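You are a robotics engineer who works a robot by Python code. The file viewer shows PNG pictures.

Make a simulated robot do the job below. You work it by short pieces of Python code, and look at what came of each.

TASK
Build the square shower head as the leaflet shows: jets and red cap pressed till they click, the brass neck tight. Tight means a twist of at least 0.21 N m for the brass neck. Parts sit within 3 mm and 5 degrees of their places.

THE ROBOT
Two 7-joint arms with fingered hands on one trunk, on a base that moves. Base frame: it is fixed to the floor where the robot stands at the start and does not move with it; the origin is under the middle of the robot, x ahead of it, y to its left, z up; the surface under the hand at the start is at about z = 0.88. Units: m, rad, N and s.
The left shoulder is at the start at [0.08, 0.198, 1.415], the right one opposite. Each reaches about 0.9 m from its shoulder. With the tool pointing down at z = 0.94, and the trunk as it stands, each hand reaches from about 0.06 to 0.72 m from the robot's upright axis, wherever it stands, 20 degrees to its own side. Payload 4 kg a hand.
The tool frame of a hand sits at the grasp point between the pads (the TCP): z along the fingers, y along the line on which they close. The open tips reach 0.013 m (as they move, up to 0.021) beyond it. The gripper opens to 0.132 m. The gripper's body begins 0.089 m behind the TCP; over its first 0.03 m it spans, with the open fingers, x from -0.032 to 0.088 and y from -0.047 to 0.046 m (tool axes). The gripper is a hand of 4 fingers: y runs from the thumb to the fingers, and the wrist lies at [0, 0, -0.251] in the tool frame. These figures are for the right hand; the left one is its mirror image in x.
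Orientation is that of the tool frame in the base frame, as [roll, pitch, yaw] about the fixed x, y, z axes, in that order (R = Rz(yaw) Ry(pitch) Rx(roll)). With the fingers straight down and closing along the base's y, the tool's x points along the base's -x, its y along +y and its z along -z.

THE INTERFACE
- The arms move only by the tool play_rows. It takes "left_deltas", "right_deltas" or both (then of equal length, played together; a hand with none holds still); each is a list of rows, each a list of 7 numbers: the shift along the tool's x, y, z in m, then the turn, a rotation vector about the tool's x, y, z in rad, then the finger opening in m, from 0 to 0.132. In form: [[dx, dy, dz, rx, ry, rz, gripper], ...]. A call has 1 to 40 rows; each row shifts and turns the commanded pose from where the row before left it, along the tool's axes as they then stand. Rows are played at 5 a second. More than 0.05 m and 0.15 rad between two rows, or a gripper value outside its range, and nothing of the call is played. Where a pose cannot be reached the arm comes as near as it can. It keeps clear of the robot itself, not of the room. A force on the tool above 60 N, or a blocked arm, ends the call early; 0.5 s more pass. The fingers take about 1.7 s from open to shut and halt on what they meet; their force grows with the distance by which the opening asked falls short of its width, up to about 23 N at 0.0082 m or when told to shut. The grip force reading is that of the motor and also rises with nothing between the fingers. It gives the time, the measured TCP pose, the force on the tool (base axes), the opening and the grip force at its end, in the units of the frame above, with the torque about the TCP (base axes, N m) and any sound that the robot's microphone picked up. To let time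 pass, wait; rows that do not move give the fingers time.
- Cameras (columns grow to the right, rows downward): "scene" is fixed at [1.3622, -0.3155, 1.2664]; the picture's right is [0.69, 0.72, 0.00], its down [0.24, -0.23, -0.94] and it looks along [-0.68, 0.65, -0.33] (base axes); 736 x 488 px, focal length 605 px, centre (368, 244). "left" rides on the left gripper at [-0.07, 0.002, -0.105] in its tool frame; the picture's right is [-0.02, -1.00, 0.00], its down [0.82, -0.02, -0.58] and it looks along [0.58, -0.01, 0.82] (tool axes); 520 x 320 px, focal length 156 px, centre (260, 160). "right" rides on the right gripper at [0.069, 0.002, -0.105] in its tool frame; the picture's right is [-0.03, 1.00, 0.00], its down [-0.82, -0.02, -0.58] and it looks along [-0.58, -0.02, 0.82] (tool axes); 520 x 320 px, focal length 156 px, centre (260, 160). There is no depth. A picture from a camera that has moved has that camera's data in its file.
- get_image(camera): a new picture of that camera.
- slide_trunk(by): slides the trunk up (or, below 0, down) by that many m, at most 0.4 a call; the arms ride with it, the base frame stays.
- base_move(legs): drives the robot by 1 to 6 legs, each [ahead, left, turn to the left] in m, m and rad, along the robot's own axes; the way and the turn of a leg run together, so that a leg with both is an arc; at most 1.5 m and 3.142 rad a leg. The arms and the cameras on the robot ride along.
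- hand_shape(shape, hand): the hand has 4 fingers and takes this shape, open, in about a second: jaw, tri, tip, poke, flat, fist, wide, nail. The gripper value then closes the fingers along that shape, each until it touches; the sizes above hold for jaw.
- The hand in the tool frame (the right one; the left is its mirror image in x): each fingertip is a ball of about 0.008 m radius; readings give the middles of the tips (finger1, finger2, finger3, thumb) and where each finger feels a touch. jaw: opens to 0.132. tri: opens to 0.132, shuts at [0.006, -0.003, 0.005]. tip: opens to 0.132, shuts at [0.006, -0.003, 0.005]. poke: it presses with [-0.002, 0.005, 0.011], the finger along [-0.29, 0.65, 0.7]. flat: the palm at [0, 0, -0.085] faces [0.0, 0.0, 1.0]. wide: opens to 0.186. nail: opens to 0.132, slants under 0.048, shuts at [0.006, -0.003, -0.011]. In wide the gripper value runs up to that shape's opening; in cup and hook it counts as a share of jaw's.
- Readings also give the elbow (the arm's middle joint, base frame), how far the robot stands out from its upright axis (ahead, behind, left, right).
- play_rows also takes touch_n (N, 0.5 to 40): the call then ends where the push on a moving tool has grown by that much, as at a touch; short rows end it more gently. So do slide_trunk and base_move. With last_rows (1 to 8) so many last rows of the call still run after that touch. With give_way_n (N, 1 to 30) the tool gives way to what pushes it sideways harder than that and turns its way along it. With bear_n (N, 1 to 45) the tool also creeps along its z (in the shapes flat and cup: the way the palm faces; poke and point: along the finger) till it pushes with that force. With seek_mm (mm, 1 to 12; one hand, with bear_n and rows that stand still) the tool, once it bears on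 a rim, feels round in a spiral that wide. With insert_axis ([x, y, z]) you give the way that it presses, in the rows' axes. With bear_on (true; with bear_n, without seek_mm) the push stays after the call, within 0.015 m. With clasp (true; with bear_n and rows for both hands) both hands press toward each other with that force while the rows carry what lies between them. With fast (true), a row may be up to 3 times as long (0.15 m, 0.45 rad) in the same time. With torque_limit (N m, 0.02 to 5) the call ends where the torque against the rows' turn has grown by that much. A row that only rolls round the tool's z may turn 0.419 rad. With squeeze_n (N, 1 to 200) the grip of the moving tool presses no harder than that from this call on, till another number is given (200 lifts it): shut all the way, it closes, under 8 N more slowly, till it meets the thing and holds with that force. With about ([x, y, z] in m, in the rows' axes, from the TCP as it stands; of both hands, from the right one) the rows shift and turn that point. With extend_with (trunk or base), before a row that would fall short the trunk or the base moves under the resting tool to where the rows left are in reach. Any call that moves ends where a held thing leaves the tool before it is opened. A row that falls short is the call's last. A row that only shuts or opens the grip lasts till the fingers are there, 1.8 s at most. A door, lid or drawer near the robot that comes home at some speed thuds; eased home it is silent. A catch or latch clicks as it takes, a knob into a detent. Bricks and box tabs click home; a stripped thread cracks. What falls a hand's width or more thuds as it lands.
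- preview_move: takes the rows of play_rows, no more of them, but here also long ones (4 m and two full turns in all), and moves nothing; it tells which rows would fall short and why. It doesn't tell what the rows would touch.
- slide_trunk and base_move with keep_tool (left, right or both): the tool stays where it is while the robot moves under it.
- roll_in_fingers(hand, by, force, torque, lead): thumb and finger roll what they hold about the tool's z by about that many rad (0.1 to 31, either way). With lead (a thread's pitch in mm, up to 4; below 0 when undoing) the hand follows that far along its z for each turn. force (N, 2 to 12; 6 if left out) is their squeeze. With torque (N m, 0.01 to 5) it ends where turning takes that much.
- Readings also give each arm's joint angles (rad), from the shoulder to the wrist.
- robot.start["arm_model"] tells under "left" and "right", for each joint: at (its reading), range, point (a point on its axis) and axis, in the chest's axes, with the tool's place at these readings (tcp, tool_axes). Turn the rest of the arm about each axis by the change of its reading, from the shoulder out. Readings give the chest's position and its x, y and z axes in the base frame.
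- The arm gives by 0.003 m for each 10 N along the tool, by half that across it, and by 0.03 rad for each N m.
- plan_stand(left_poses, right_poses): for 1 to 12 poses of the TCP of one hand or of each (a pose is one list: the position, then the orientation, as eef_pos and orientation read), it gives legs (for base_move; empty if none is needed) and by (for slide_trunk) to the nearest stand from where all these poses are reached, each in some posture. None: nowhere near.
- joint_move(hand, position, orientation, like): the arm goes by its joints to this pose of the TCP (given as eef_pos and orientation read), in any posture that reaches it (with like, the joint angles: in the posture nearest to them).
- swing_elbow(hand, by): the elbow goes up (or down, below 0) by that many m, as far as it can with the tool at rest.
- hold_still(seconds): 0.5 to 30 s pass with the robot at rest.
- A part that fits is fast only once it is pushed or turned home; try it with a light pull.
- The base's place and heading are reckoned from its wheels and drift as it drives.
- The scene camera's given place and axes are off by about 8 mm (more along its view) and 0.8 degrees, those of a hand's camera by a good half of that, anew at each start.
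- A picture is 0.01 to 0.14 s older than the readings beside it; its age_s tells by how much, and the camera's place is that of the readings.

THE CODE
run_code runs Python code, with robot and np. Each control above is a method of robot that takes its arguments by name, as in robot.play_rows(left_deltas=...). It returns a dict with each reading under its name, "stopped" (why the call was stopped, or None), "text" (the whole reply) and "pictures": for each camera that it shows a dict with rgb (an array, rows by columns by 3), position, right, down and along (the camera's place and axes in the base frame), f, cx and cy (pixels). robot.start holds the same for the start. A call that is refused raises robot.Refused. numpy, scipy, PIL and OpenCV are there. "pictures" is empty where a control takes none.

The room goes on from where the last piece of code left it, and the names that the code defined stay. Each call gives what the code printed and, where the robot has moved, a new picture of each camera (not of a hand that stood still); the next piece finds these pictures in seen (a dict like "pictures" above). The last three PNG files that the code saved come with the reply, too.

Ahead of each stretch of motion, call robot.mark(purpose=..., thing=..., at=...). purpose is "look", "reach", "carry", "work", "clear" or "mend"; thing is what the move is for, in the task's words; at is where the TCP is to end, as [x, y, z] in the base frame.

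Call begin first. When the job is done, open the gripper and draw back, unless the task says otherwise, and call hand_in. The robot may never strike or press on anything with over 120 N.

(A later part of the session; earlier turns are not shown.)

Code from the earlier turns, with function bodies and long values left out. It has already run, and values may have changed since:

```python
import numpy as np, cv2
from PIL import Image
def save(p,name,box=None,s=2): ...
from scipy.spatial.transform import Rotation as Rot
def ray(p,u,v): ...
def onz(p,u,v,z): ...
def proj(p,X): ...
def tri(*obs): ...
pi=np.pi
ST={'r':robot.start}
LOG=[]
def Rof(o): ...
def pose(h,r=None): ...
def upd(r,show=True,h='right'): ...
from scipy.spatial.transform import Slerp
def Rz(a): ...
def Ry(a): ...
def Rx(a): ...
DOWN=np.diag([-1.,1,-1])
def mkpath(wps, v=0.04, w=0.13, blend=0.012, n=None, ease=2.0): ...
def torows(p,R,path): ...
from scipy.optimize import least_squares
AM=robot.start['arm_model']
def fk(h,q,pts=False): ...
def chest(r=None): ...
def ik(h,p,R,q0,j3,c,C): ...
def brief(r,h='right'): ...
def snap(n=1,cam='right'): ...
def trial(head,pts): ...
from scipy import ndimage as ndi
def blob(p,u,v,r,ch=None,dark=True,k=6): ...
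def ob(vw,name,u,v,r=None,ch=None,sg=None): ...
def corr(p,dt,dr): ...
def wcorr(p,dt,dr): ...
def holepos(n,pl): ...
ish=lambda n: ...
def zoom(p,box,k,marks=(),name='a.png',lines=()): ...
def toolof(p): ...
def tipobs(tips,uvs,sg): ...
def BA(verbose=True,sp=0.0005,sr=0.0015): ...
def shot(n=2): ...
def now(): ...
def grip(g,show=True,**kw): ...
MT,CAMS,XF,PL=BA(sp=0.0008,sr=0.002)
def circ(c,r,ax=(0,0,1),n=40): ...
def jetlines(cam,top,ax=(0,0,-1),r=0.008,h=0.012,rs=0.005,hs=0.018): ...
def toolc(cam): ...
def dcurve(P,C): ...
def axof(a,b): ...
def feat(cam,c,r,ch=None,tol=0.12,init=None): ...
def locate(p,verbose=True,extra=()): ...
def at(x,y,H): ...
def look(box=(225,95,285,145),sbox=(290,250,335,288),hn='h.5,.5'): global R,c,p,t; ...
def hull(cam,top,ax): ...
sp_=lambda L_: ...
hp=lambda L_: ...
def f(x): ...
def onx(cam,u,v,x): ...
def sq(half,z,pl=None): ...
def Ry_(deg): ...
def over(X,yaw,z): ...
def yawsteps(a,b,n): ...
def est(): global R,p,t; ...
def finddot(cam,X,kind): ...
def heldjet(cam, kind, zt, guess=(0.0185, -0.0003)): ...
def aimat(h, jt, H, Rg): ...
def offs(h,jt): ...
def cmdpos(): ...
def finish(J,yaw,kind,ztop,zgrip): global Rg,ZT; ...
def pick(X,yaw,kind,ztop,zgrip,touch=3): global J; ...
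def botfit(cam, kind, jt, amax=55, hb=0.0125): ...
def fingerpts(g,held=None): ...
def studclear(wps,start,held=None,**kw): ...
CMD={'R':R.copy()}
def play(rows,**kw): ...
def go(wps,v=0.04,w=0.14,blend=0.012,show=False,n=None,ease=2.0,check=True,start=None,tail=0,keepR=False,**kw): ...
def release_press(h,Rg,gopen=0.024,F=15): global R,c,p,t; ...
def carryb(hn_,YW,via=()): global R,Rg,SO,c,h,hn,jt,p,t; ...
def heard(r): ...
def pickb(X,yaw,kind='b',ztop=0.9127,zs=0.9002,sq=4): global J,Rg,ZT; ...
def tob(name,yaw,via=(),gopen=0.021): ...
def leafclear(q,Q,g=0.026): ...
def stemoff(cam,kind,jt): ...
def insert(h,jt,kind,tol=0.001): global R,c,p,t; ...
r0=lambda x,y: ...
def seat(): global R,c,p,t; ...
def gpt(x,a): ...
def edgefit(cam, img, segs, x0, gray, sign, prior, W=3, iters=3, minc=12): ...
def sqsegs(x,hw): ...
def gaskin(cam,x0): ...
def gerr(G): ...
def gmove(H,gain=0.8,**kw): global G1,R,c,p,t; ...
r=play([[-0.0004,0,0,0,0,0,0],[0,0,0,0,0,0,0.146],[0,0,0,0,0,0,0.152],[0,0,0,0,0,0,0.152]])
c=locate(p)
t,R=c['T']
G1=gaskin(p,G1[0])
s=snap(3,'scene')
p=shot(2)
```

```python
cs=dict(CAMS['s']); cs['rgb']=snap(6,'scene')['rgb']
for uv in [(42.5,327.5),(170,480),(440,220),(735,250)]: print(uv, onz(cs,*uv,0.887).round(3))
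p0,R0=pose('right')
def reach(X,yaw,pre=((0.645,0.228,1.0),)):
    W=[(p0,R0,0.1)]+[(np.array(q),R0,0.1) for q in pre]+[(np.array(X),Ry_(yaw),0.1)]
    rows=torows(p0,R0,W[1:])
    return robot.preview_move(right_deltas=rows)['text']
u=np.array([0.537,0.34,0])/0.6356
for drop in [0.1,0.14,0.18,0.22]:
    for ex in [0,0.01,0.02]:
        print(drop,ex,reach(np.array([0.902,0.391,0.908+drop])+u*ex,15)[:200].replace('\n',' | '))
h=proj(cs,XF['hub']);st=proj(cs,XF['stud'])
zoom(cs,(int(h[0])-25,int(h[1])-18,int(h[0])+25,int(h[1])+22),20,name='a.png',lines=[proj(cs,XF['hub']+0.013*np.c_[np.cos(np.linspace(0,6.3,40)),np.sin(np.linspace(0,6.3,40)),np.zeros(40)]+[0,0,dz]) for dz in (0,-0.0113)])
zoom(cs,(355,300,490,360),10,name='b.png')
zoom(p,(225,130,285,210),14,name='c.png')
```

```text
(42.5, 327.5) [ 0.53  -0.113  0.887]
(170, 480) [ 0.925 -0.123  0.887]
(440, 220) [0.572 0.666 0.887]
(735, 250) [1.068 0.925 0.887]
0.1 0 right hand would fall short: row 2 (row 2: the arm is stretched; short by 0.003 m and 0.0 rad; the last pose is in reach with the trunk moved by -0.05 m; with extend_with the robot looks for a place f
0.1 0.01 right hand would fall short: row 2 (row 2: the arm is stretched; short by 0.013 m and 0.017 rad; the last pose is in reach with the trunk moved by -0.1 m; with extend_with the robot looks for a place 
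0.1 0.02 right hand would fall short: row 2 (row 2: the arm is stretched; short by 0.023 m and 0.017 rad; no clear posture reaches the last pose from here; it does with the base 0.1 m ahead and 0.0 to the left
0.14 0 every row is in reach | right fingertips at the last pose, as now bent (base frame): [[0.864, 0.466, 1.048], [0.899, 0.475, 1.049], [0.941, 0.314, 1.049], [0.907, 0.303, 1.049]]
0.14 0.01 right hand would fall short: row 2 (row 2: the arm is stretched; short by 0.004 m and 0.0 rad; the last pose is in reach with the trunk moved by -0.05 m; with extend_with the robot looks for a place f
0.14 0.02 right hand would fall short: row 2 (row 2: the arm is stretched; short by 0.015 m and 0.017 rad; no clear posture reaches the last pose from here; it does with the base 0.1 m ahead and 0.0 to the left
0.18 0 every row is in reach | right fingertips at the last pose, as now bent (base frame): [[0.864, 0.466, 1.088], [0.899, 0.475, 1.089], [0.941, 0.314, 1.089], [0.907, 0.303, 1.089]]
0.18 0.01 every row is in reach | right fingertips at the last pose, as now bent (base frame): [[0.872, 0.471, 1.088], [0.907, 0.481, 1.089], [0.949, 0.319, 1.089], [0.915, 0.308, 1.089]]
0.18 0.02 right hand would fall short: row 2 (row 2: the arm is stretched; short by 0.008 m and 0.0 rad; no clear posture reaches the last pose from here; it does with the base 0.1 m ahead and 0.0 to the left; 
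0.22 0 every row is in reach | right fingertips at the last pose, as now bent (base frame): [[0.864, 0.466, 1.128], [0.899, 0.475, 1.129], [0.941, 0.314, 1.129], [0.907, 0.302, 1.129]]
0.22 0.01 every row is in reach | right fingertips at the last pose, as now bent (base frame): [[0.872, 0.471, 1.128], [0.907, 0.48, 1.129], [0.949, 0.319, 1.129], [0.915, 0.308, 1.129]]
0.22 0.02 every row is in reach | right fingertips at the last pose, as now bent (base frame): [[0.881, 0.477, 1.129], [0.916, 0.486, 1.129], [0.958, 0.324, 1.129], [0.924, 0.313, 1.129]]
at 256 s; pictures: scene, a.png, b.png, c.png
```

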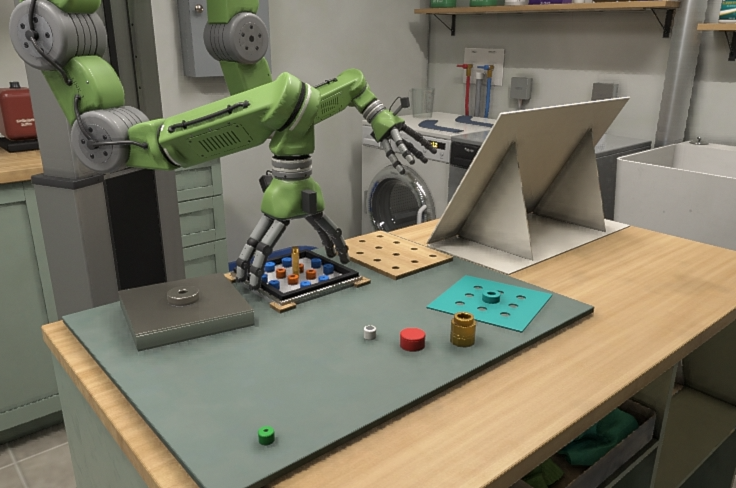

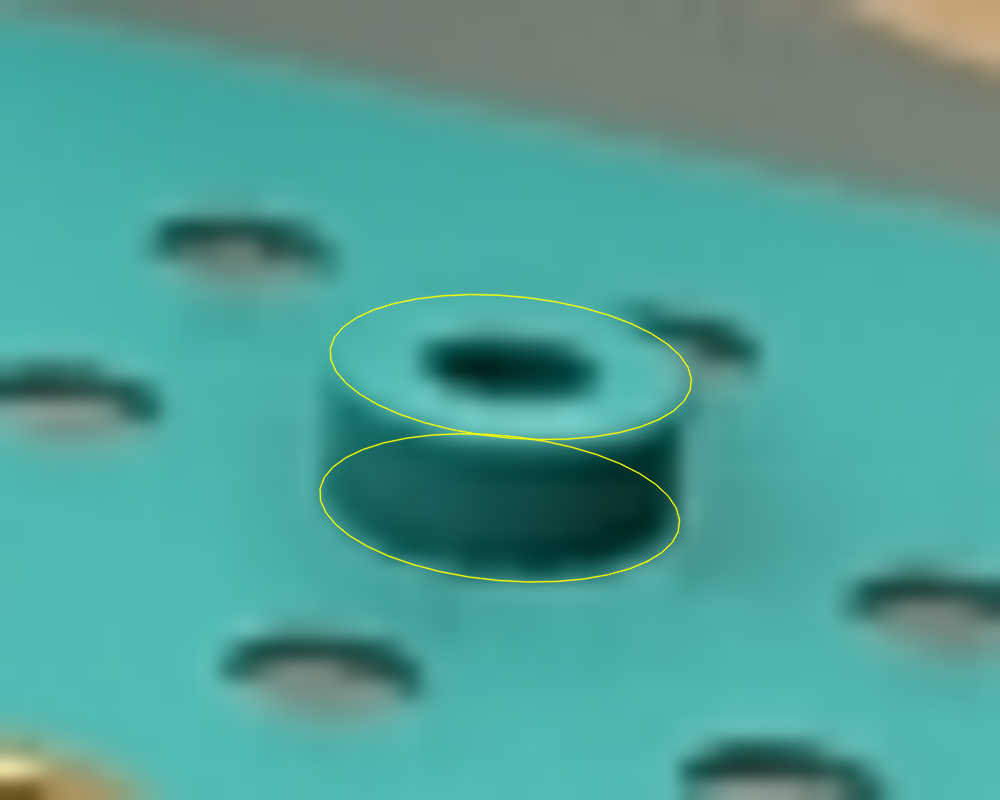

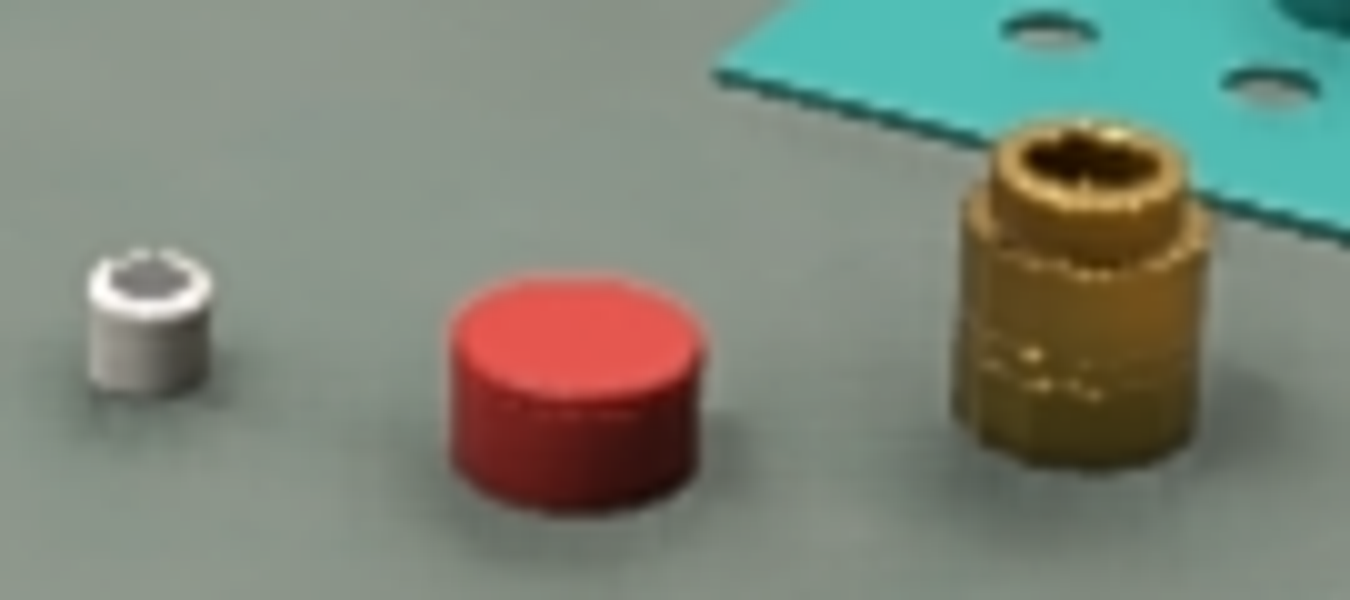

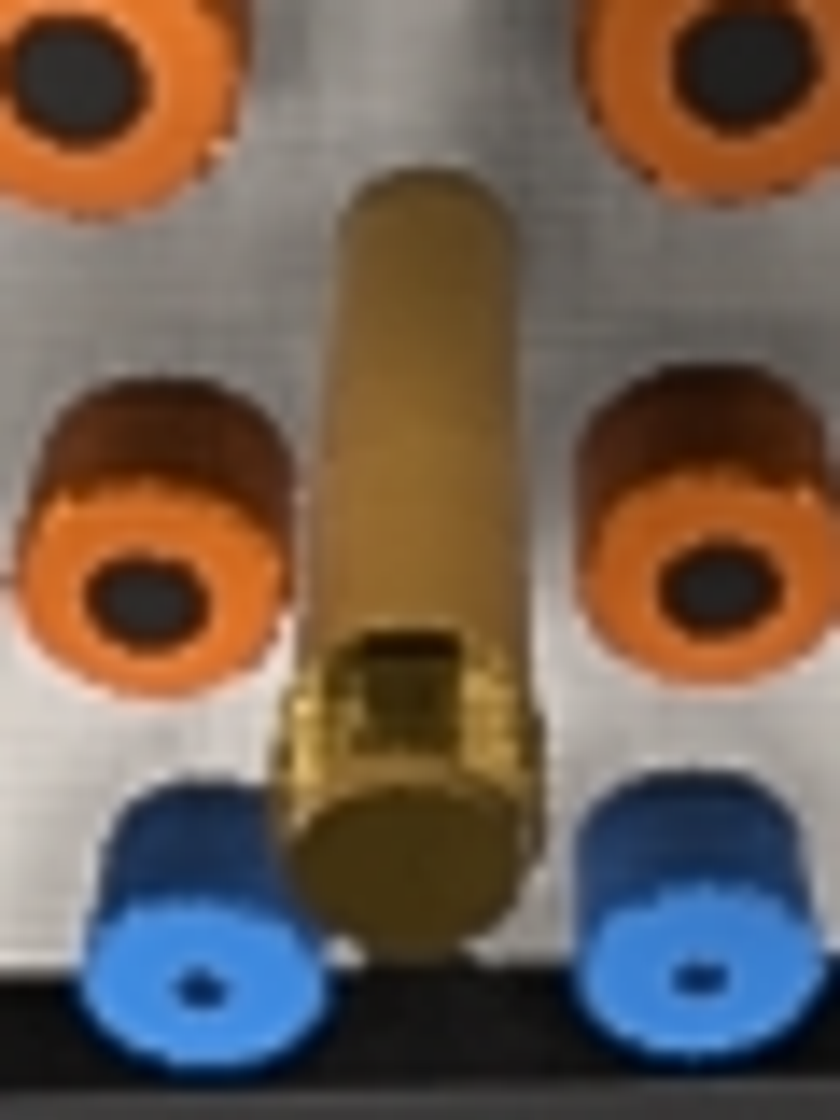

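```python
print(np.array(AM['right']['range']).round(2))
r=ST['r'];c0=np.array(r['chest position']);C0=np.array(r['chest axes']).T
q0=np.array(r['right_joint angles'])
def ikq(X,yaw,drop,j3,q=None):
    q,e=ik('right',X,Ry_(yaw),q0 if q is None else q,j3,c0-[0,0,drop],C0);J=fk('right',q,True)[2]
    return q.round(2),round(e,4),(c0-[0,0,drop]+C0@J[3]).round(3)
print(ikq((0.645,0.228,0.913),-3,0,0.506))
for X in [(0.645,0.228,0.99),(0.645,0.228,0.93),(0.80,0.33,0.98),(0.85,0.36,0.98),(0.902,0.391,0.908)]:
    for drop in [0.0,0.09,0.18]:
        for j3 in [0,0.5,1.0,1.4,-0.6]:
            q,e,el=ikq(X,5,drop,j3)
            if e<0.002: print(X,drop,j3,q,el)
Image.fromarray(snap(1,'left')['rgb']).resize((1040,640)).save('a.png')
```

```text
[[-1.87  1.87]
 [-1.15  2.16]
 [-0.45  1.66]
 [ 0.03  2.57]
 [-2.86  2.86]
 [-2.86  2.86]
 [-3.    3.  ]]
(array([-0.15, -0.27,  0.51,  1.65,  2.22,  2.42,  1.26]), np.float64(0.0), array([0.39 , 0.068, 1.104]))
(0.645, 0.228, 0.99) 0.0 1.0 [-0.15 -0.47  1.    1.48  2.    2.69  0.9 ] [0.398 0.073 1.144]
(0.645, 0.228, 0.99) 0.0 1.4 [-0.15 -0.7   1.4   1.16  2.25  2.38  1.15] [0.389 0.067 1.187]
(0.645, 0.228, 0.93) 0.0 0 [-0.15  0.01  0.    2.    2.01  2.69  0.91] [0.398 0.073 1.085]
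(0.645, 0.228, 0.93) 0.0 0.5 [-0.15 -0.25  0.5   1.7   2.13  2.53  1.04] [0.393 0.07  1.104]
(0.645, 0.228, 0.93) 0.0 1.0 [-0.15 -0.52  1.    1.33  2.31  2.29  1.21] [0.387 0.066 1.142]
(0.645, 0.228, 0.93) 0.0 1.4 [-0.15 -0.72  1.4   0.99  2.45  2.06  1.35] [0.385 0.065 1.186]
(0.645, 0.228, 0.93) 0.0 -0.6 [-0.15  0.31 -0.6   2.28  2.04  2.65  0.94] [0.397 0.072 1.089]
(0.645, 0.228, 0.93) 0.09 1.4 [-0.15 -0.67  1.4   1.23  2.1   2.58  1.  ] [0.395 0.071 1.098]
(0.8, 0.33, 0.98) 0.0 0 [-0.16  0.59  0.    1.32  2.18  2.47  1.09] [0.548 0.169 1.162]
(0.8, 0.33, 0.98) 0.0 0.5 [-0.16  0.37  0.5   0.97  2.28  2.34  1.19] [0.544 0.167 1.184]
(0.8, 0.33, 0.98) 0.0 1.0 [-0.16  0.23  1.    0.44  2.45  2.06  1.36] [0.541 0.165 1.236]
(0.8, 0.33, 0.98) 0.0 -0.6 [-0.16  0.9  -0.6   1.6   2.2   2.44  1.11] [0.547 0.168 1.167]
(0.8, 0.33, 0.98) 0.09 1.0 [-0.16  0.29  1.    0.65  2.15  2.51  1.06] [0.549 0.17  1.157]
(0.8, 0.33, 0.98) 0.09 1.4 [-0.16  0.28  1.4   0.03  2.41  2.12  1.32] [0.541 0.165 1.223]
(0.8, 0.33, 0.98) 0.18 1.4 [-0.16  0.38  1.4   0.16  2.14  2.52  1.05] [0.549 0.17  1.155]
(0.85, 0.36, 0.98) 0.0 0 [-0.15  0.81  0.    0.93  2.39  2.16  1.29] [0.591 0.196 1.215]
(0.85, 0.36, 0.98) 0.0 0.5 [-0.15  0.64  0.5   0.49  2.48  2.    1.39] [0.591 0.196 1.249]
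(0.85, 0.36, 0.98) 0.0 -0.6 [-0.15  1.13 -0.6   1.19  2.41  2.13  1.32] [0.591 0.195 1.222]
(0.85, 0.36, 0.98) 0.09 0 [-0.15  0.87  0.    1.1   2.07  2.62  0.97] [0.602 0.202 1.143]
(0.85, 0.36, 0.98) 0.09 0.5 [-0.15  0.68  0.5   0.71  2.21  2.43  1.12] [0.596 0.199 1.169]
(0.85, 0.36, 0.98) 0.09 -0.6 [-0.15  1.19 -0.6   1.37  2.1   2.57  1.01] [0.6   0.202 1.149]
(0.85, 0.36, 0.98) 0.18 1.0 [-0.15  0.74  1.    0.12  2.26  2.36  1.16] [0.594 0.198 1.179]
(0.902, 0.391, 0.908) 0.18 0 [-0.15  1.23  0.    0.45  2.44  2.07  1.35] [0.642 0.227 1.162]
(0.902, 0.391, 0.908) 0.18 -0.6 [-0.15  1.64 -0.6   0.52  2.53  1.9   1.44] [0.644 0.228 1.198]
at 256 s; pictures: a.png
```

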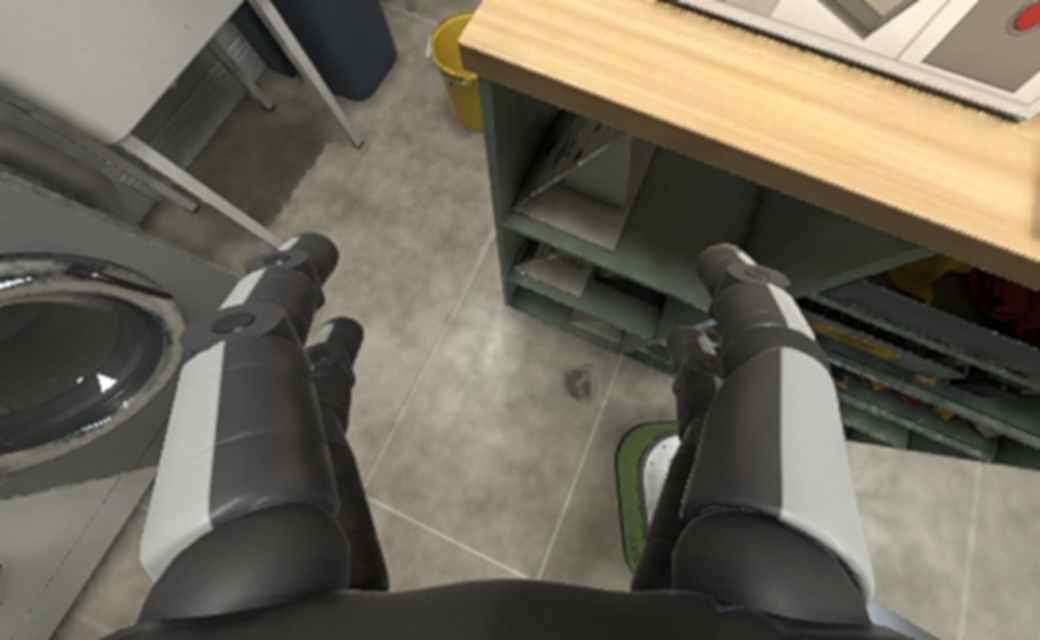

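```python
t0,R0=pose('right')
Rg=Ry_(14.7)
wps=[((0.645,0.228,0.948),R0,0.152),((0.72,0.275,0.972),Ry_(3),0.125),((0.870,0.371,0.972),Rg,0.028)]
print('stud',studclear(wps,(t0,R0)),'leaf',leafclear(np.array([0.902,0.391,0.908]),Rg),leafclear(np.array([0.87,0.371,0.972]),Rg))
tx=reach((0.870,0.371,0.972+0.18),14.7,pre=((0.645,0.228,0.96),(0.87,0.371,0.972)));print(tx[:100])
assert 'every row' in tx
robot.mark(purpose='reach',thing='teal plate',at=[0.902,0.391,0.909])
r=go(wps,start=(t0,R0),v=0.035)
brief(r)
CAMS['w1']=est()
r=upd(robot.slide_trunk(by=-0.18,keep_tool='right'));
CAMS['w2']=est();print(t,Rot.from_matrix(R@DOWN.T).as_rotvec(degrees=True))
Image.fromarray(p['rgb']).resize((1560,960),Image.BICUBIC).save('a.png')
```

```text
stud 0.042 leaf 0.1121 0.107
every row is in reach
right fingertips at the last pose, as now bent (base frame): [[0.832, 0.446, 1
t 258.8 stopped: None
right_eef_pos: [0.8717, 0.3724, 0.9721]
right_orientation: [3.141, -0.003, -2.889]
right_contact_force: [-0.3, 0.5, -0.2]
right_moment: [-0.01, 0.01, 0.0]
right_finger_gap: 0.0363
right_grip_force: 3.5
right_fingertips: [[0.0179, 0.0243, 0.0052], [-0.018, 0.0244, 0.0062], [-0.0187, -0.024, 0.0065], [0.0182, -0.0294, 0.0058]]
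right_joint angles: [-0.15, 0.885, 0.072, 0.658, 2.498, 1.972, 1.232]
right joints allow a turn about the tool's z of: [1.745, -4.363]
chest position: [0.2164, 0.2048, 1.4198]
t: 262.1
left_eef_pos: [0.3495, 0.8317, 0.7824]
left_orientation: [3.139, 0.834, -2.792]
left_contact_force: [-0.4, 0.5, 0.0]
left_moment: [0.01, -0.01, 0.01]
left_finger_gap: 0.1319
left_grip_force: 0.0
left_shape: jaw
left_fingertips: [[-0.0183, 0.0741, 0.0053], [0.018, 0.0735, 0.005], [0.019, -0.0738, 0.0046], [-0.0176, -0.0734, 0.0051]]
left_joint angles: [1.258, 0.026, 0.023, 1.778, 1.412, -1.899, 0.965]
left_elbow: [0.2048, 0.4636, 0.9089]
right_eef_pos: [0.8712, 0.3721, 0.9729]
right_orientation: [3.14, 0.001, -2.889]
right_contact_force: [0.2, 0.2, 0.4]
right_moment: [0.01, -0.01, 0.01]
right_finger_gap: 0.0285
right_grip_force: 0.0
right_shape: wide
right_fingertips: [[0.0183, 0.021, 0.0054], [-0.0182, 0.022, 0.0049], [-0.0185, -0.0218, 0.0055], [0.0178, -0.0222, 0.0052]]
right_joint angles: [-0.15, 0.864, 0.511, 0.604, 2.079, 2.602, 0.815]
right_elbow: [0.6233, 0.2133, 1.136]
trunk travel left (down, up): [-0.65, 0.19]
robot x, y, heading: [0.2107, 0.1995, 0.409]
stands out: [0.731, 0.275, 0.607, 0.275]
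chest position: [0.2167, 0.2035, 1.2434]
chest axes: [[0.9161, 0.401, -0.0024], [-0.401, 0.9161, -0.0011], [0.0018, 0.002, 1.0]]
[0.871  0.3728 0.9728] [ 0.1016 -0.0337 14.5035]
at 262 s; pictures: scene, right, left, a.png
```

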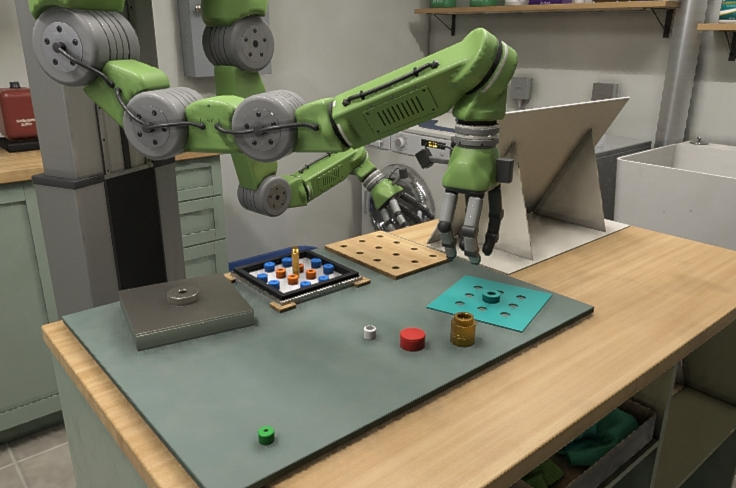

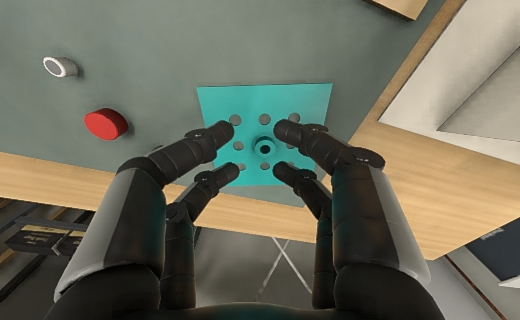

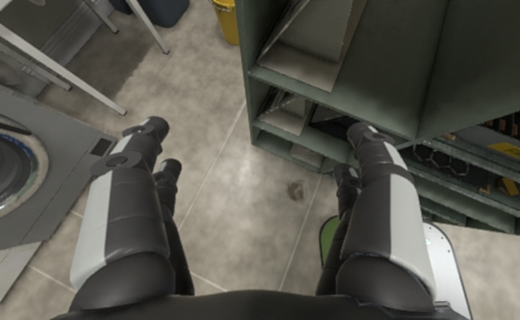

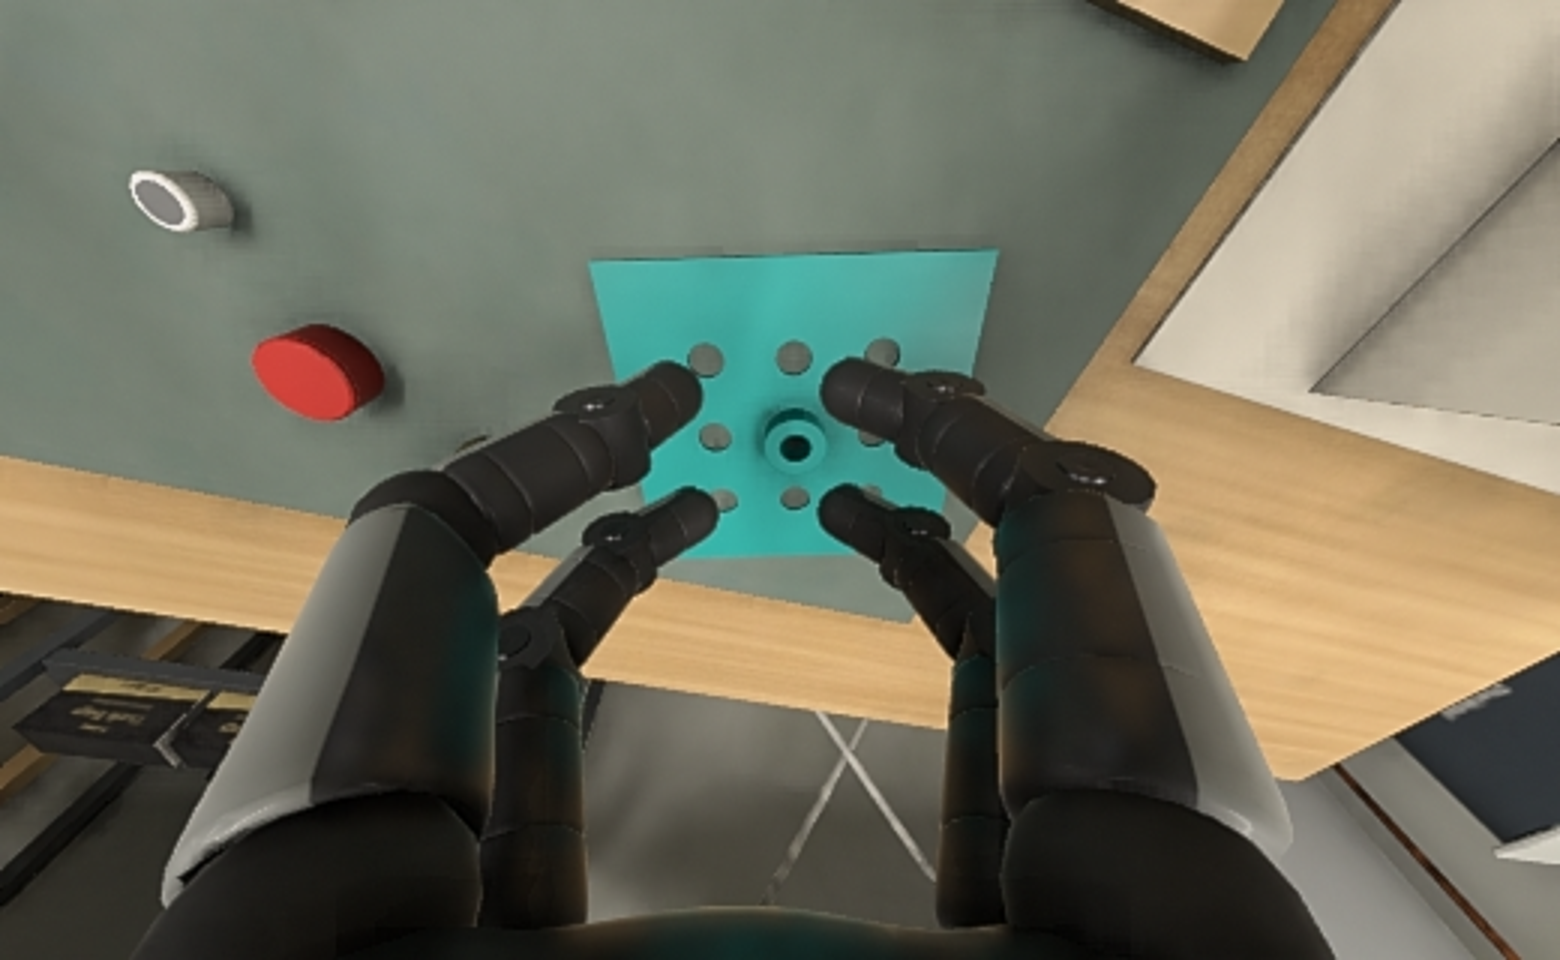

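```python
def chan(img,k):
    a=img.astype(float)
    if k=='teal': g=(a[...,1]+a[...,2])/2-a[...,0]
    elif k=='lum': g=a.mean(2)
    elif k=='red': g=a[...,0]-(a[...,1]+a[...,2])/2
    elif k=='brass': g=(a[...,0]+a[...,1])/2-a[...,2]
    elif k=='green': g=a[...,1]-(a[...,0]+a[...,2])/2
    return ndi.gaussian_filter(g,0.5)
def ring(c,r,n=24,a0=0,a1=360):
    a=np.radians(a0+(a1-a0)*(np.arange(n)+.5)/n);N=np.c_[np.cos(a),np.sin(a),0*a];return np.array(c)+r*N,N
def square(hw,z,n=20,sides=range(4),lim=0.93):
    P=[];N=[]
    for k in sides:
        nn=np.array([np.cos(k*pi/2),np.sin(k*pi/2),0]);tt=np.array([-nn[1],nn[0],0])
        for s in np.linspace(-lim,lim,n): P.append(nn*hw+tt*s*hw+[0,0,z]);N.append(nn)
    return np.array(P),np.array(N)
def place(x,P): return x[:3]+P@(Rot.from_rotvec([x[3],x[4],0])*Rot.from_rotvec([0,0,x[5]])).as_matrix().T
def fitm(views,model,x0,prior,W=3,iters=3,minc=8,sig=0.25,x1=None):
    # model(x,vi)-> list of (P,N,channel,sign) in the part's frame; sign +1: value rises along N, 0: either
    x0=np.array(x0,float);x=x0.copy() if x1 is None else np.array(x1,float);prior=np.array(prior,float);G={}
    for it in range(iters):
        O=[]
        for vi,cam in enumerate(views):
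            for j,(P,N,k,sg) in enumerate(model(x,vi)):
                if (vi,k) not in G: G[vi,k]=chan(cam['rgb'],k)
                g=G[vi,k];U=proj(cam,place(x,P));T_=np.cross([0,0,1],N) if N.shape[1]==3 else N[:,3:]
                D=proj(cam,place(x,P+1e-4*T_))-U;NN=np.c_[D[:,1],-D[:,0]];NN/=np.linalg.norm(NN,axis=1)[:,None]
                NN*=np.sign(np.sum(NN*(proj(cam,place(x,P+1e-4*N[:,:3]))-U),1))[:,None]
                rr=np.arange(-W-.6,W+.61,0.1)
                for i,(u,nn) in enumerate(zip(U,NN)):
                    Q=u+rr[:,None]*nn-0.5
                    if Q.min()<0 or Q[:,0].max()>g.shape[1]-1 or Q[:,1].max()>g.shape[0]-1: continue
                    v=ndi.map_coordinates(g,[Q[:,1],Q[:,0]],order=3,prefilter=False);d=v[12:]-v[:-12];d=np.abs(d) if sg==0 else sg*d;m=d.argmax()
                    if d[m]>minc and 0<m<len(d)-1: O.append((vi,j,i,u+rr[m+6]*nn,nn))
        def f(y):
            U={(vi,j):proj(cam,place(y,m[0])) for vi,cam in enumerate(views) for j,m in enumerate(model(y,vi))}
            return np.r_[[(U[vi,j][i]-q)@nn/sig for vi,j,i,q,nn in O]]
        def ff(y):
            e=f(y);return np.r_[np.sign(e)*np.sqrt(np.log1p(e**2)),(y-x0)/prior]
        s_=least_squares(ff,x,x_scale=np.minimum(prior,0.003));x=s_.x;W=max(1.5,W-1)
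    e=f(x)*sig;return x,len(O),round(float(np.median(np.abs(e))),2),O
def showm(cam,model,x,box,k,name,vi=0,O=()):
    im=np.array(Image.fromarray(cam['rgb']).crop(box).resize((int((box[2]-box[0])*k),int((box[3]-box[1])*k)),Image.BICUBIC))
    for m in model(x,vi):
        for u in proj(cam,place(x,m[0])): cv2.circle(im,tuple(np.round((u-box[:2])*k).astype(int)),2,(255,255,0),-1)
    Image.fromarray(im).save(name)
def tealm(x,vi):
    # origin: centre of the plate's top face; extras: half width, hole pitch, hole r, hub height, bore r
    hw,pt,hr,hh,br=x[6:11];M=[(*square(hw,0),'teal',-1)]
    for a in (-1,0,1):
        for b in (-1,0,1):
            if a or b: M.append((*ring([a*pt,b*pt,0],hr,12),'teal',1))
    M.append((*ring([0,0,hh],br,24),'lum',1));return M
x0=[0.902,0.391,0.8955,0,0,np.radians(14.7),0.07,0.034,0.0065,0.011,0.0064]
pri=[.003,.003,.001,.002,.002,.02,.001,.001,.001,.002,.001]
for V in ([CAMS['w2']],[CAMS['w1']],[CAMS['w2'],CAMS['w1'],cs]):
    x,n,e,O=fitm(V,tealm,x0,pri);print(x.round(4),np.degrees(x[5]).round(2),n,e)
showm(CAMS['w2'],tealm,x,(190,75,340,195),8,'a.png')
XT=x
```

```text
[0.9018 0.3913 0.8959 0.0004 0.0011 0.2582 0.0708 0.0341 0.0067 0.0112 0.0063] 14.8 151 0.1
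[0.9016 0.3912 0.8958 0.0003 0.0007 0.2572 0.0707 0.0341 0.0067 0.0112 0.0063] 14.74 156 0.09
[ 0.9021  0.3913  0.895   0.0009 -0.0012  0.2574  0.071   0.0342  0.0067  0.0114  0.0063] 14.75 498 0.1
at 262 s; pictures: a.png
```

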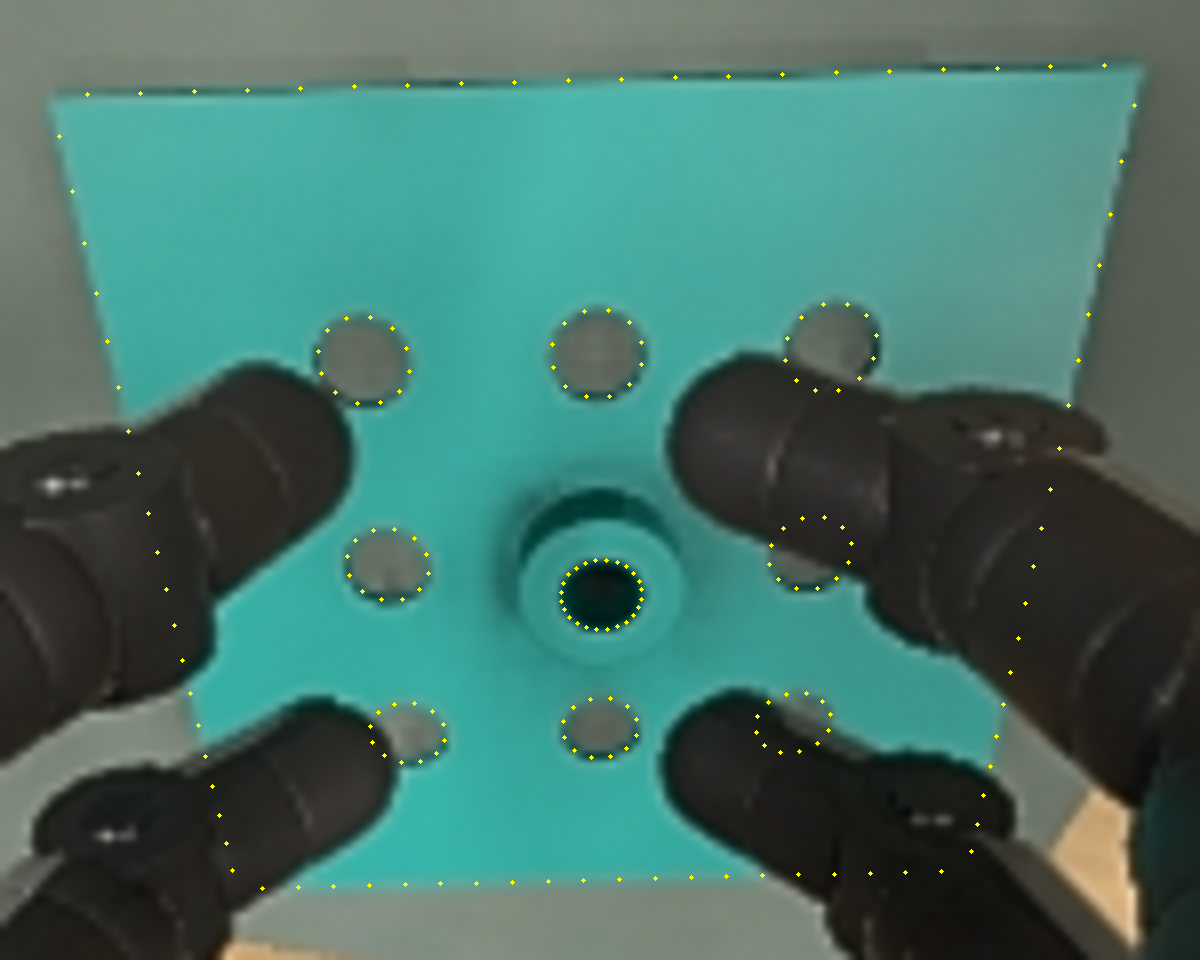

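```python
CMD['R']=Slerp([0,1],Rot.from_matrix([CMD['R'],R])) (0.5).as_matrix()
Rg=Ry_(14.75)
r=go([((0.902,0.3913,0.935),Rg,0.028),((0.902,0.3913,0.9115),Rg,0.028)],start=(t,R),v=0.018,blend=0.008,tail=2)
brief(r)
CAMS['w3']=est();print(t,Rot.from_matrix(R@DOWN.T).as_rotvec(degrees=True))
x0=np.r_[XT[:6],0.0708,0.0341,0.0067,0.0113,0.0063];pri=[.003,.003,.002,.004,.004,.02,.0003,.0002,.0003,.0005,.0003]
x,n,e,O=fitm([p],tealm,x0,pri,W=4);print(x.round(4),np.degrees(x[5]).round(2),n,e)
print('plate centre in tool',(R.T@(x[:3]-t)).round(4))
showm(p,tealm,x,(120,20,400,230),5,'a.png')
s=dict(cs);s['rgb']=snap(3,'scene')['rgb'];h=proj(cs,XF['hub']);zoom(s,(int(h[0])-45,int(h[1])-40,int(h[0])+45,int(h[1])+30),12,name='b.png')
```

```text
t 264.6 stopped: None
right_eef_pos: [0.9021, 0.3909, 0.9105]
right_orientation: [3.141, -0.006, -2.88]
right_contact_force: [0.0, 0.0, 1.0]
right_mean force: [0.26, -0.06, -0.01]
right_moment: [0.01, 0.0, 0.04]
right_finger_gap: 0.0285
right_grip_force: 0.1
right_fingertips: [[0.0183, 0.021, 0.0054], [-0.0182, 0.022, 0.0049], [-0.0185, -0.0218, 0.0055], [0.0178, -0.0222, 0.0052]]
right_joint angles: [-0.15, 1.162, 0.037, 0.534, 2.396, 2.152, 1.124]
right joints allow a turn about the tool's z of: [1.92, -4.189]
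chest position: [0.2168, 0.2035, 1.2436]
[0.9005 0.3913 0.9095] [-0.027   0.2861 14.9565]
[ 0.901   0.3913  0.8954 -0.0007  0.002   0.2576  0.0708  0.0341  0.0068  0.0111  0.0065] 14.76 138 0.1
plate centre in tool [-0.0006 -0.0002  0.0141]
at 265 s; pictures: scene, right, a.png, b.png
```

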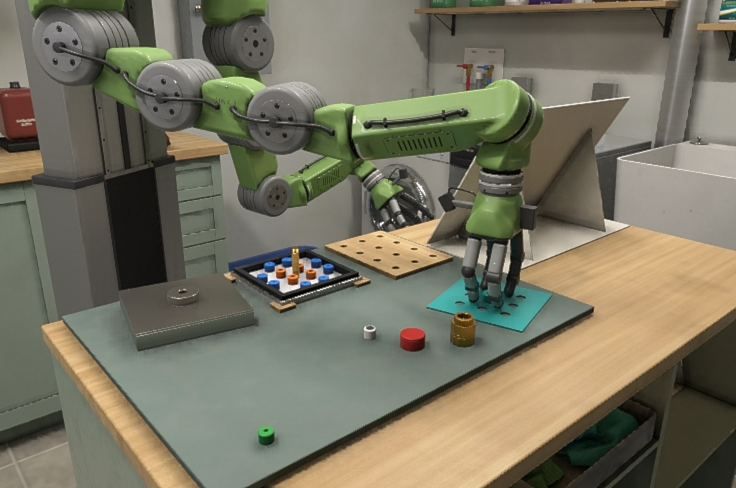

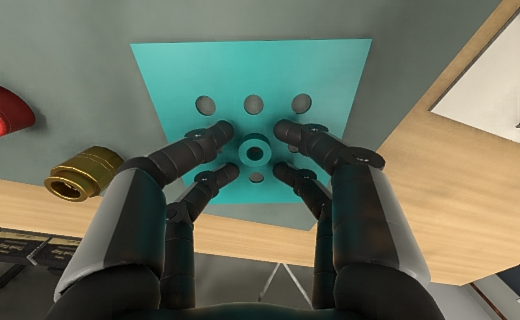

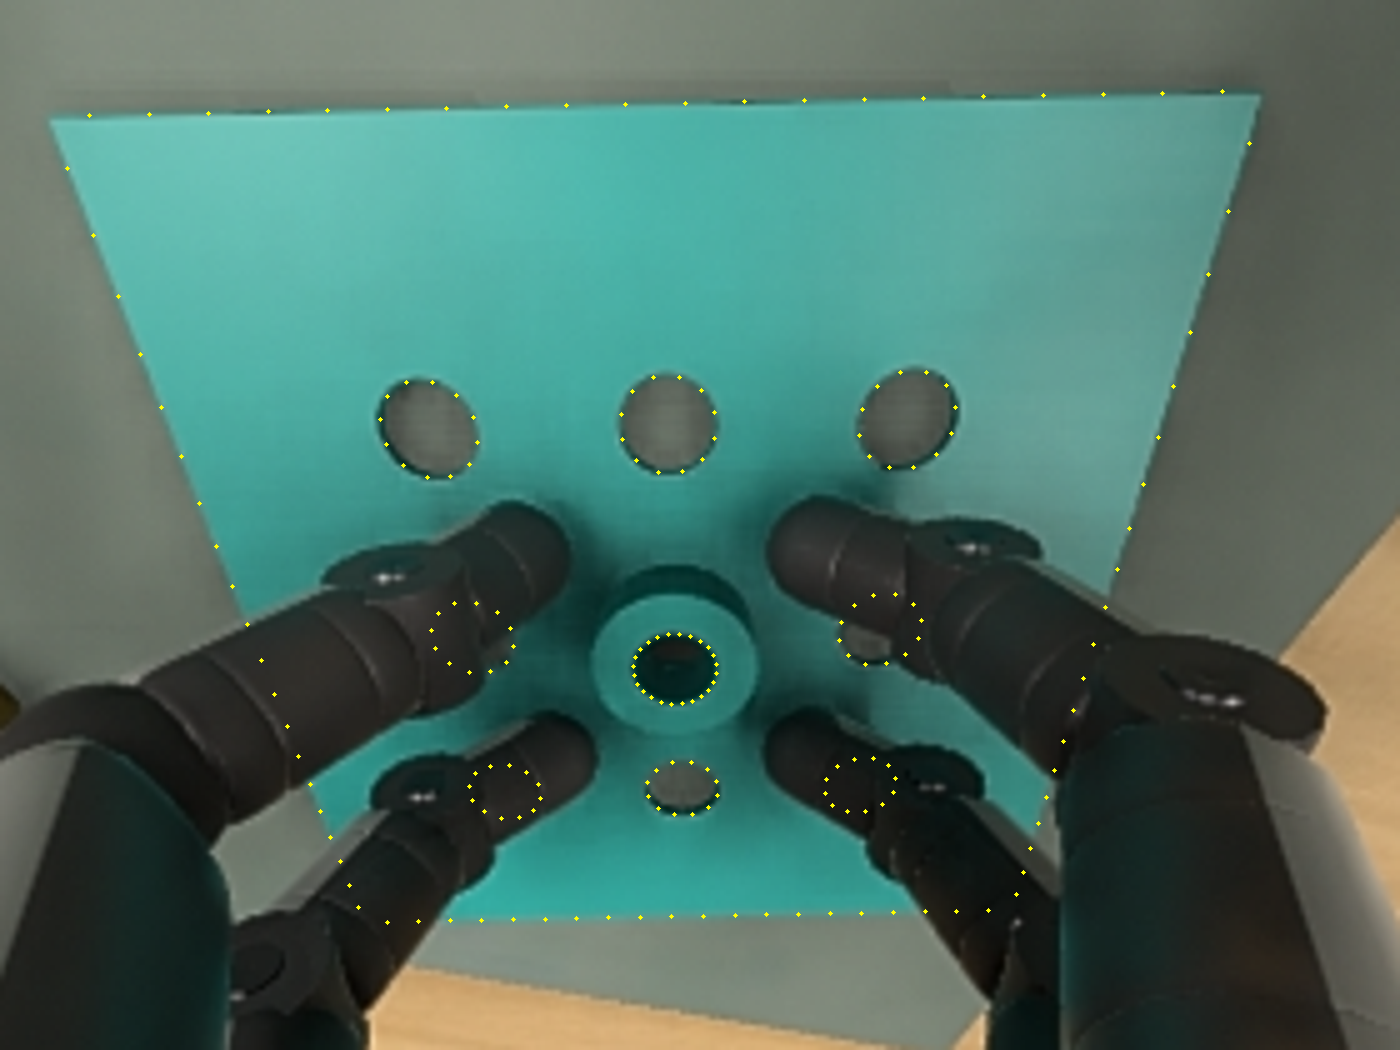

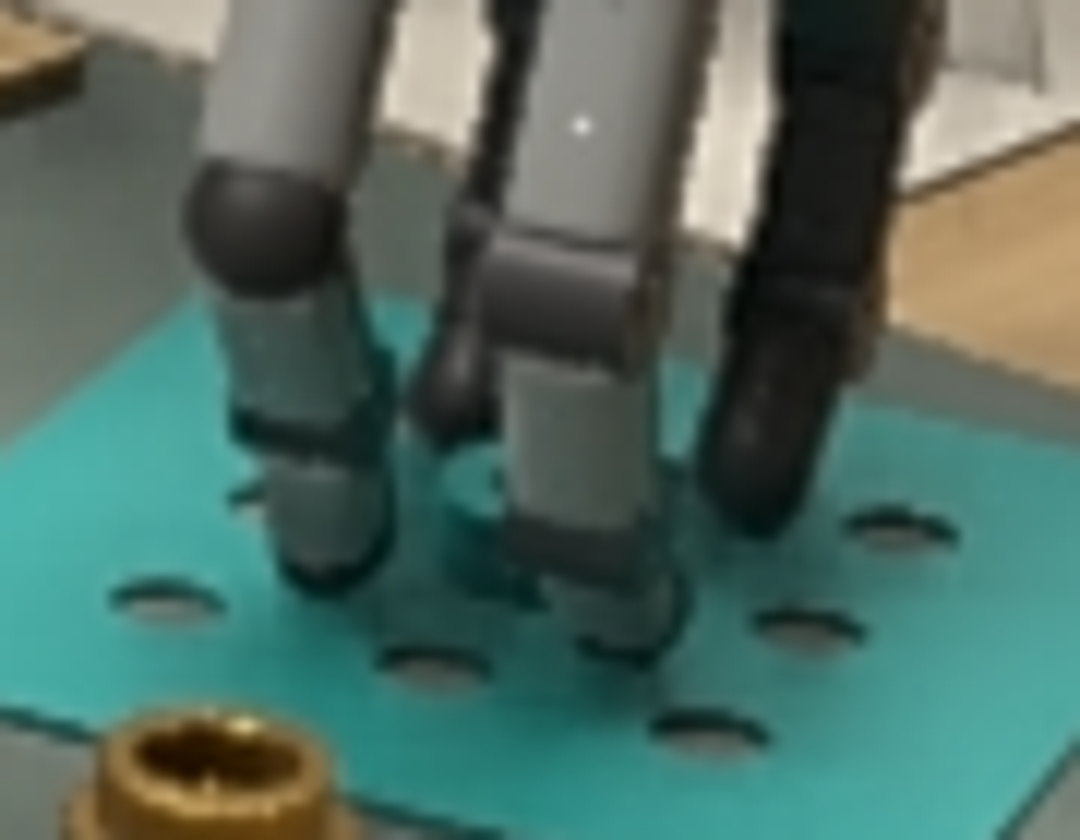

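```python
rows=[[-0.0003,0,0.0006,0,0,0,0.018],[0,0,0,0,0,0,0.0]]+[[0,0,0,0,0,0,0.0]]*4
r=play(rows,squeeze_n=7);brief(r)
est();x,n,e,O=fitm([p],tealm,np.r_[x[:6],x0[6:]],pri,W=4);print(x.round(4),np.degrees(x[5]).round(2),n,e)
print('plate centre in tool',(R.T@(x[:3]-t)).round(4))
showm(p,tealm,x,(200,100,320,200),10,'a.png')
```

```text
t 267.3 stopped: None
right_eef_pos: [0.9021, 0.391, 0.9106]
right_orientation: [3.141, -0.006, -2.88]
right_contact_force: [-0.4, 0.0, 0.8]
right_mean force: [0.05, 0.08, 0.34]
right_moment: [0.0, 0.0, -0.03]
right_finger_gap: 0.0
right_grip_force: 4.5
right_fingertips: [[0.017, 0.004, 0.0041], [-0.0182, 0.0026, 0.005], [-0.0188, -0.003, 0.0049], [0.0189, -0.0026, 0.0052]]
right_joint angles: [-0.15, 1.162, 0.037, 0.534, 2.396, 2.152, 1.124]
right joints allow a turn about the tool's z of: [1.745, -4.189]
chest position: [0.2168, 0.2035, 1.2436]
[ 0.9006  0.3915  0.8954 -0.0008  0.0029  0.2563  0.0708  0.0341  0.0068  0.011   0.0065] 14.68 124 0.1
plate centre in tool [-0.0003  0.0001  0.0142]
at 267 s; pictures: scene, right, a.png
```

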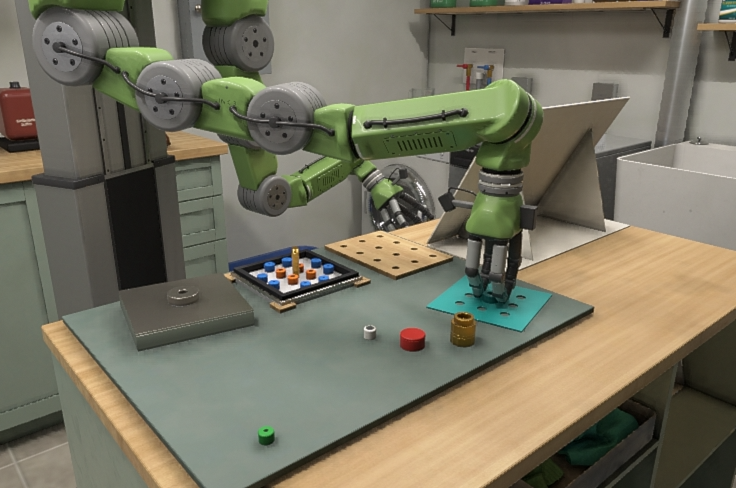

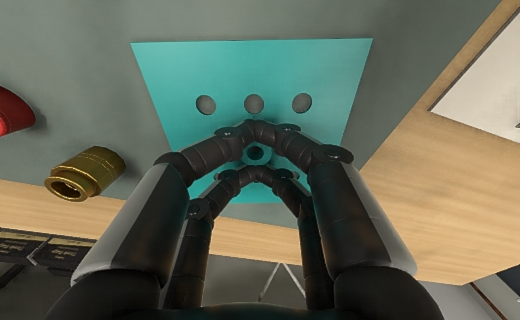

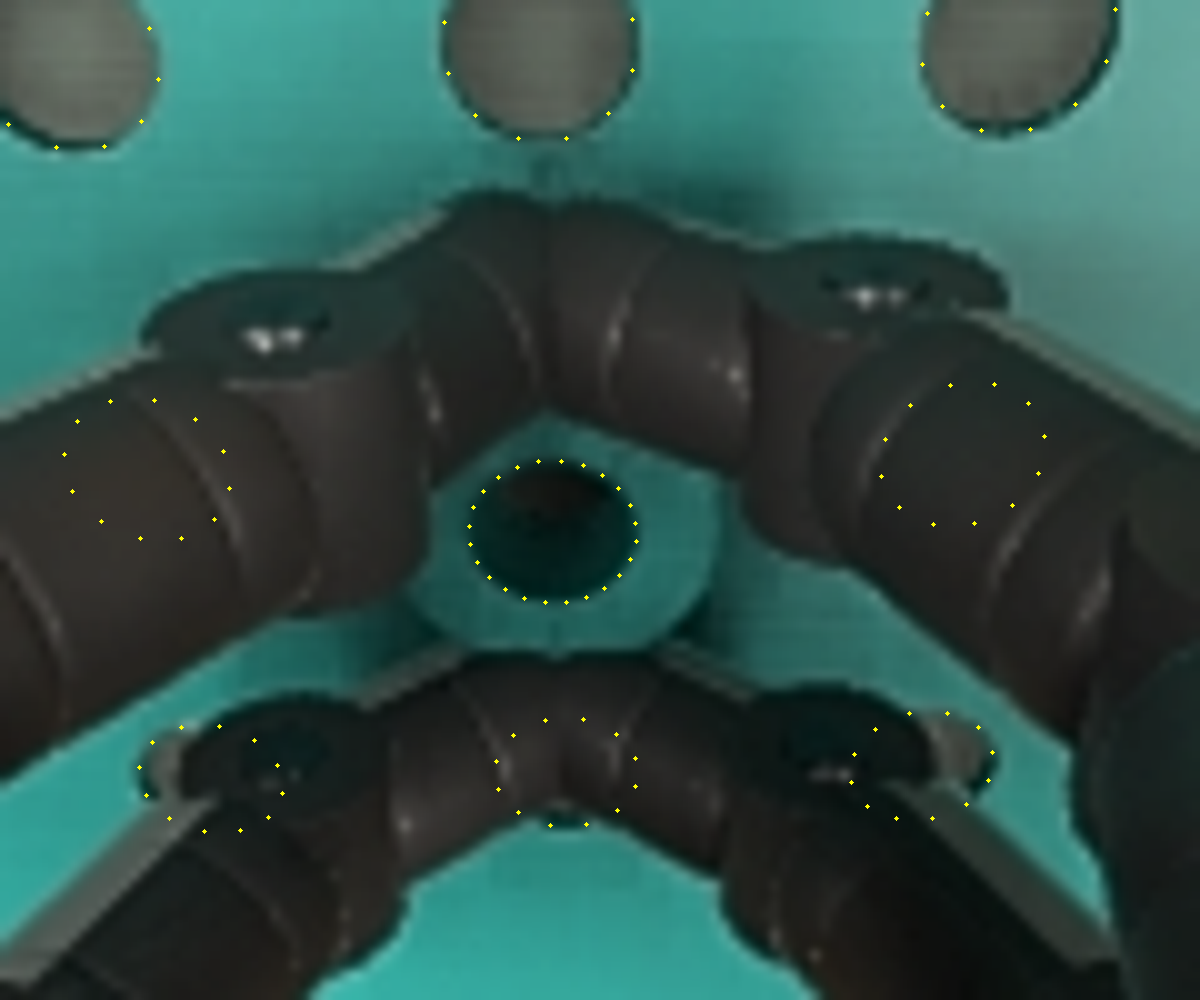

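```python
print([l for l in LOG[-1]['text'].split('\n') if 'touch' in l])
print([l for q in LOG[-30:] for l in q['text'].split('\n') if 'touch' in l][-3:])
robot.mark(purpose='mend',thing='teal plate',at=[0.8846,0.3867,0.909])
rows=[[0,0,-0.0005,0,0,0,0.02],[0,0,-0.001,0,0,0,0.036],[0.003,0,0,0,0,0,0.036],[0.006,0,0,0,0,0,0.036],[0.006,0,0,0,0,0,0.036],[0.0032,0,0.0005,0,0,0,0.036],[0,0,0.0003,0,0,0,0.036],[0,0,0,0,0,0,0.036]]
r=play(rows);brief(r)
est();x,n,e,O=fitm([p],tealm,np.r_[x[:6],x0[6:]],pri,W=4);print(x.round(4),np.degrees(x[5]).round(2),n,e)
print('plate centre in tool',(R.T@(x[:3]-t)).round(4))
showm(p,tealm,x,(200,110,320,210),10,'a.png')
```

```text
[]
['right_touch: [[0.0177, 0.071, -0.002], [-0.0185, 0.0711, -0.0019], [-0.018, -0.0713, -0.0019], [0.019, -0.0719, -0.0023]]', 'right_touch: [[0.0182, 0.0712, -0.0029], [-0.0186, 0.0705, -0.0017], [-0.0178, -0.0715, -0.0017], [0.0177, -0.0719, -0.0023]]', 'right_touch: [[0.018, 0.0713, -0.0011], [-0.0179, 0.071, -0.0011], [-0.0174, -0.0722, -0.0005], [0.0175, -0.0722, -0.0017]]']
t 269.7 stopped: None
right_eef_pos: [0.8843, 0.3864, 0.9095]
right_orientation: [3.141, -0.006, -2.88]
right_contact_force: [-0.2, 0.6, 0.1]
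right_moment: [0.04, 0.0, -0.01]
right_finger_gap: 0.0351
right_grip_force: 0.0
right_fingertips: [[0.0187, 0.0263, 0.0051], [-0.0179, 0.0258, 0.0053], [-0.0182, -0.0269, 0.0048], [0.0199, -0.0261, 0.0059]]
right_joint angles: [-0.157, 0.995, 0.182, 0.651, 2.299, 2.307, 1.035]
right joints allow a turn about the tool's z of: [1.92, -4.189]
chest position: [0.2168, 0.2035, 1.2436]
[ 0.8995  0.3966  0.8954 -0.0005  0.0024  0.256   0.0708  0.0341  0.0067  0.0112  0.0064] 14.67 149 0.09
plate centre in tool [-0.0175  0.0053  0.0144]
at 270 s; pictures: scene, right, a.png
```

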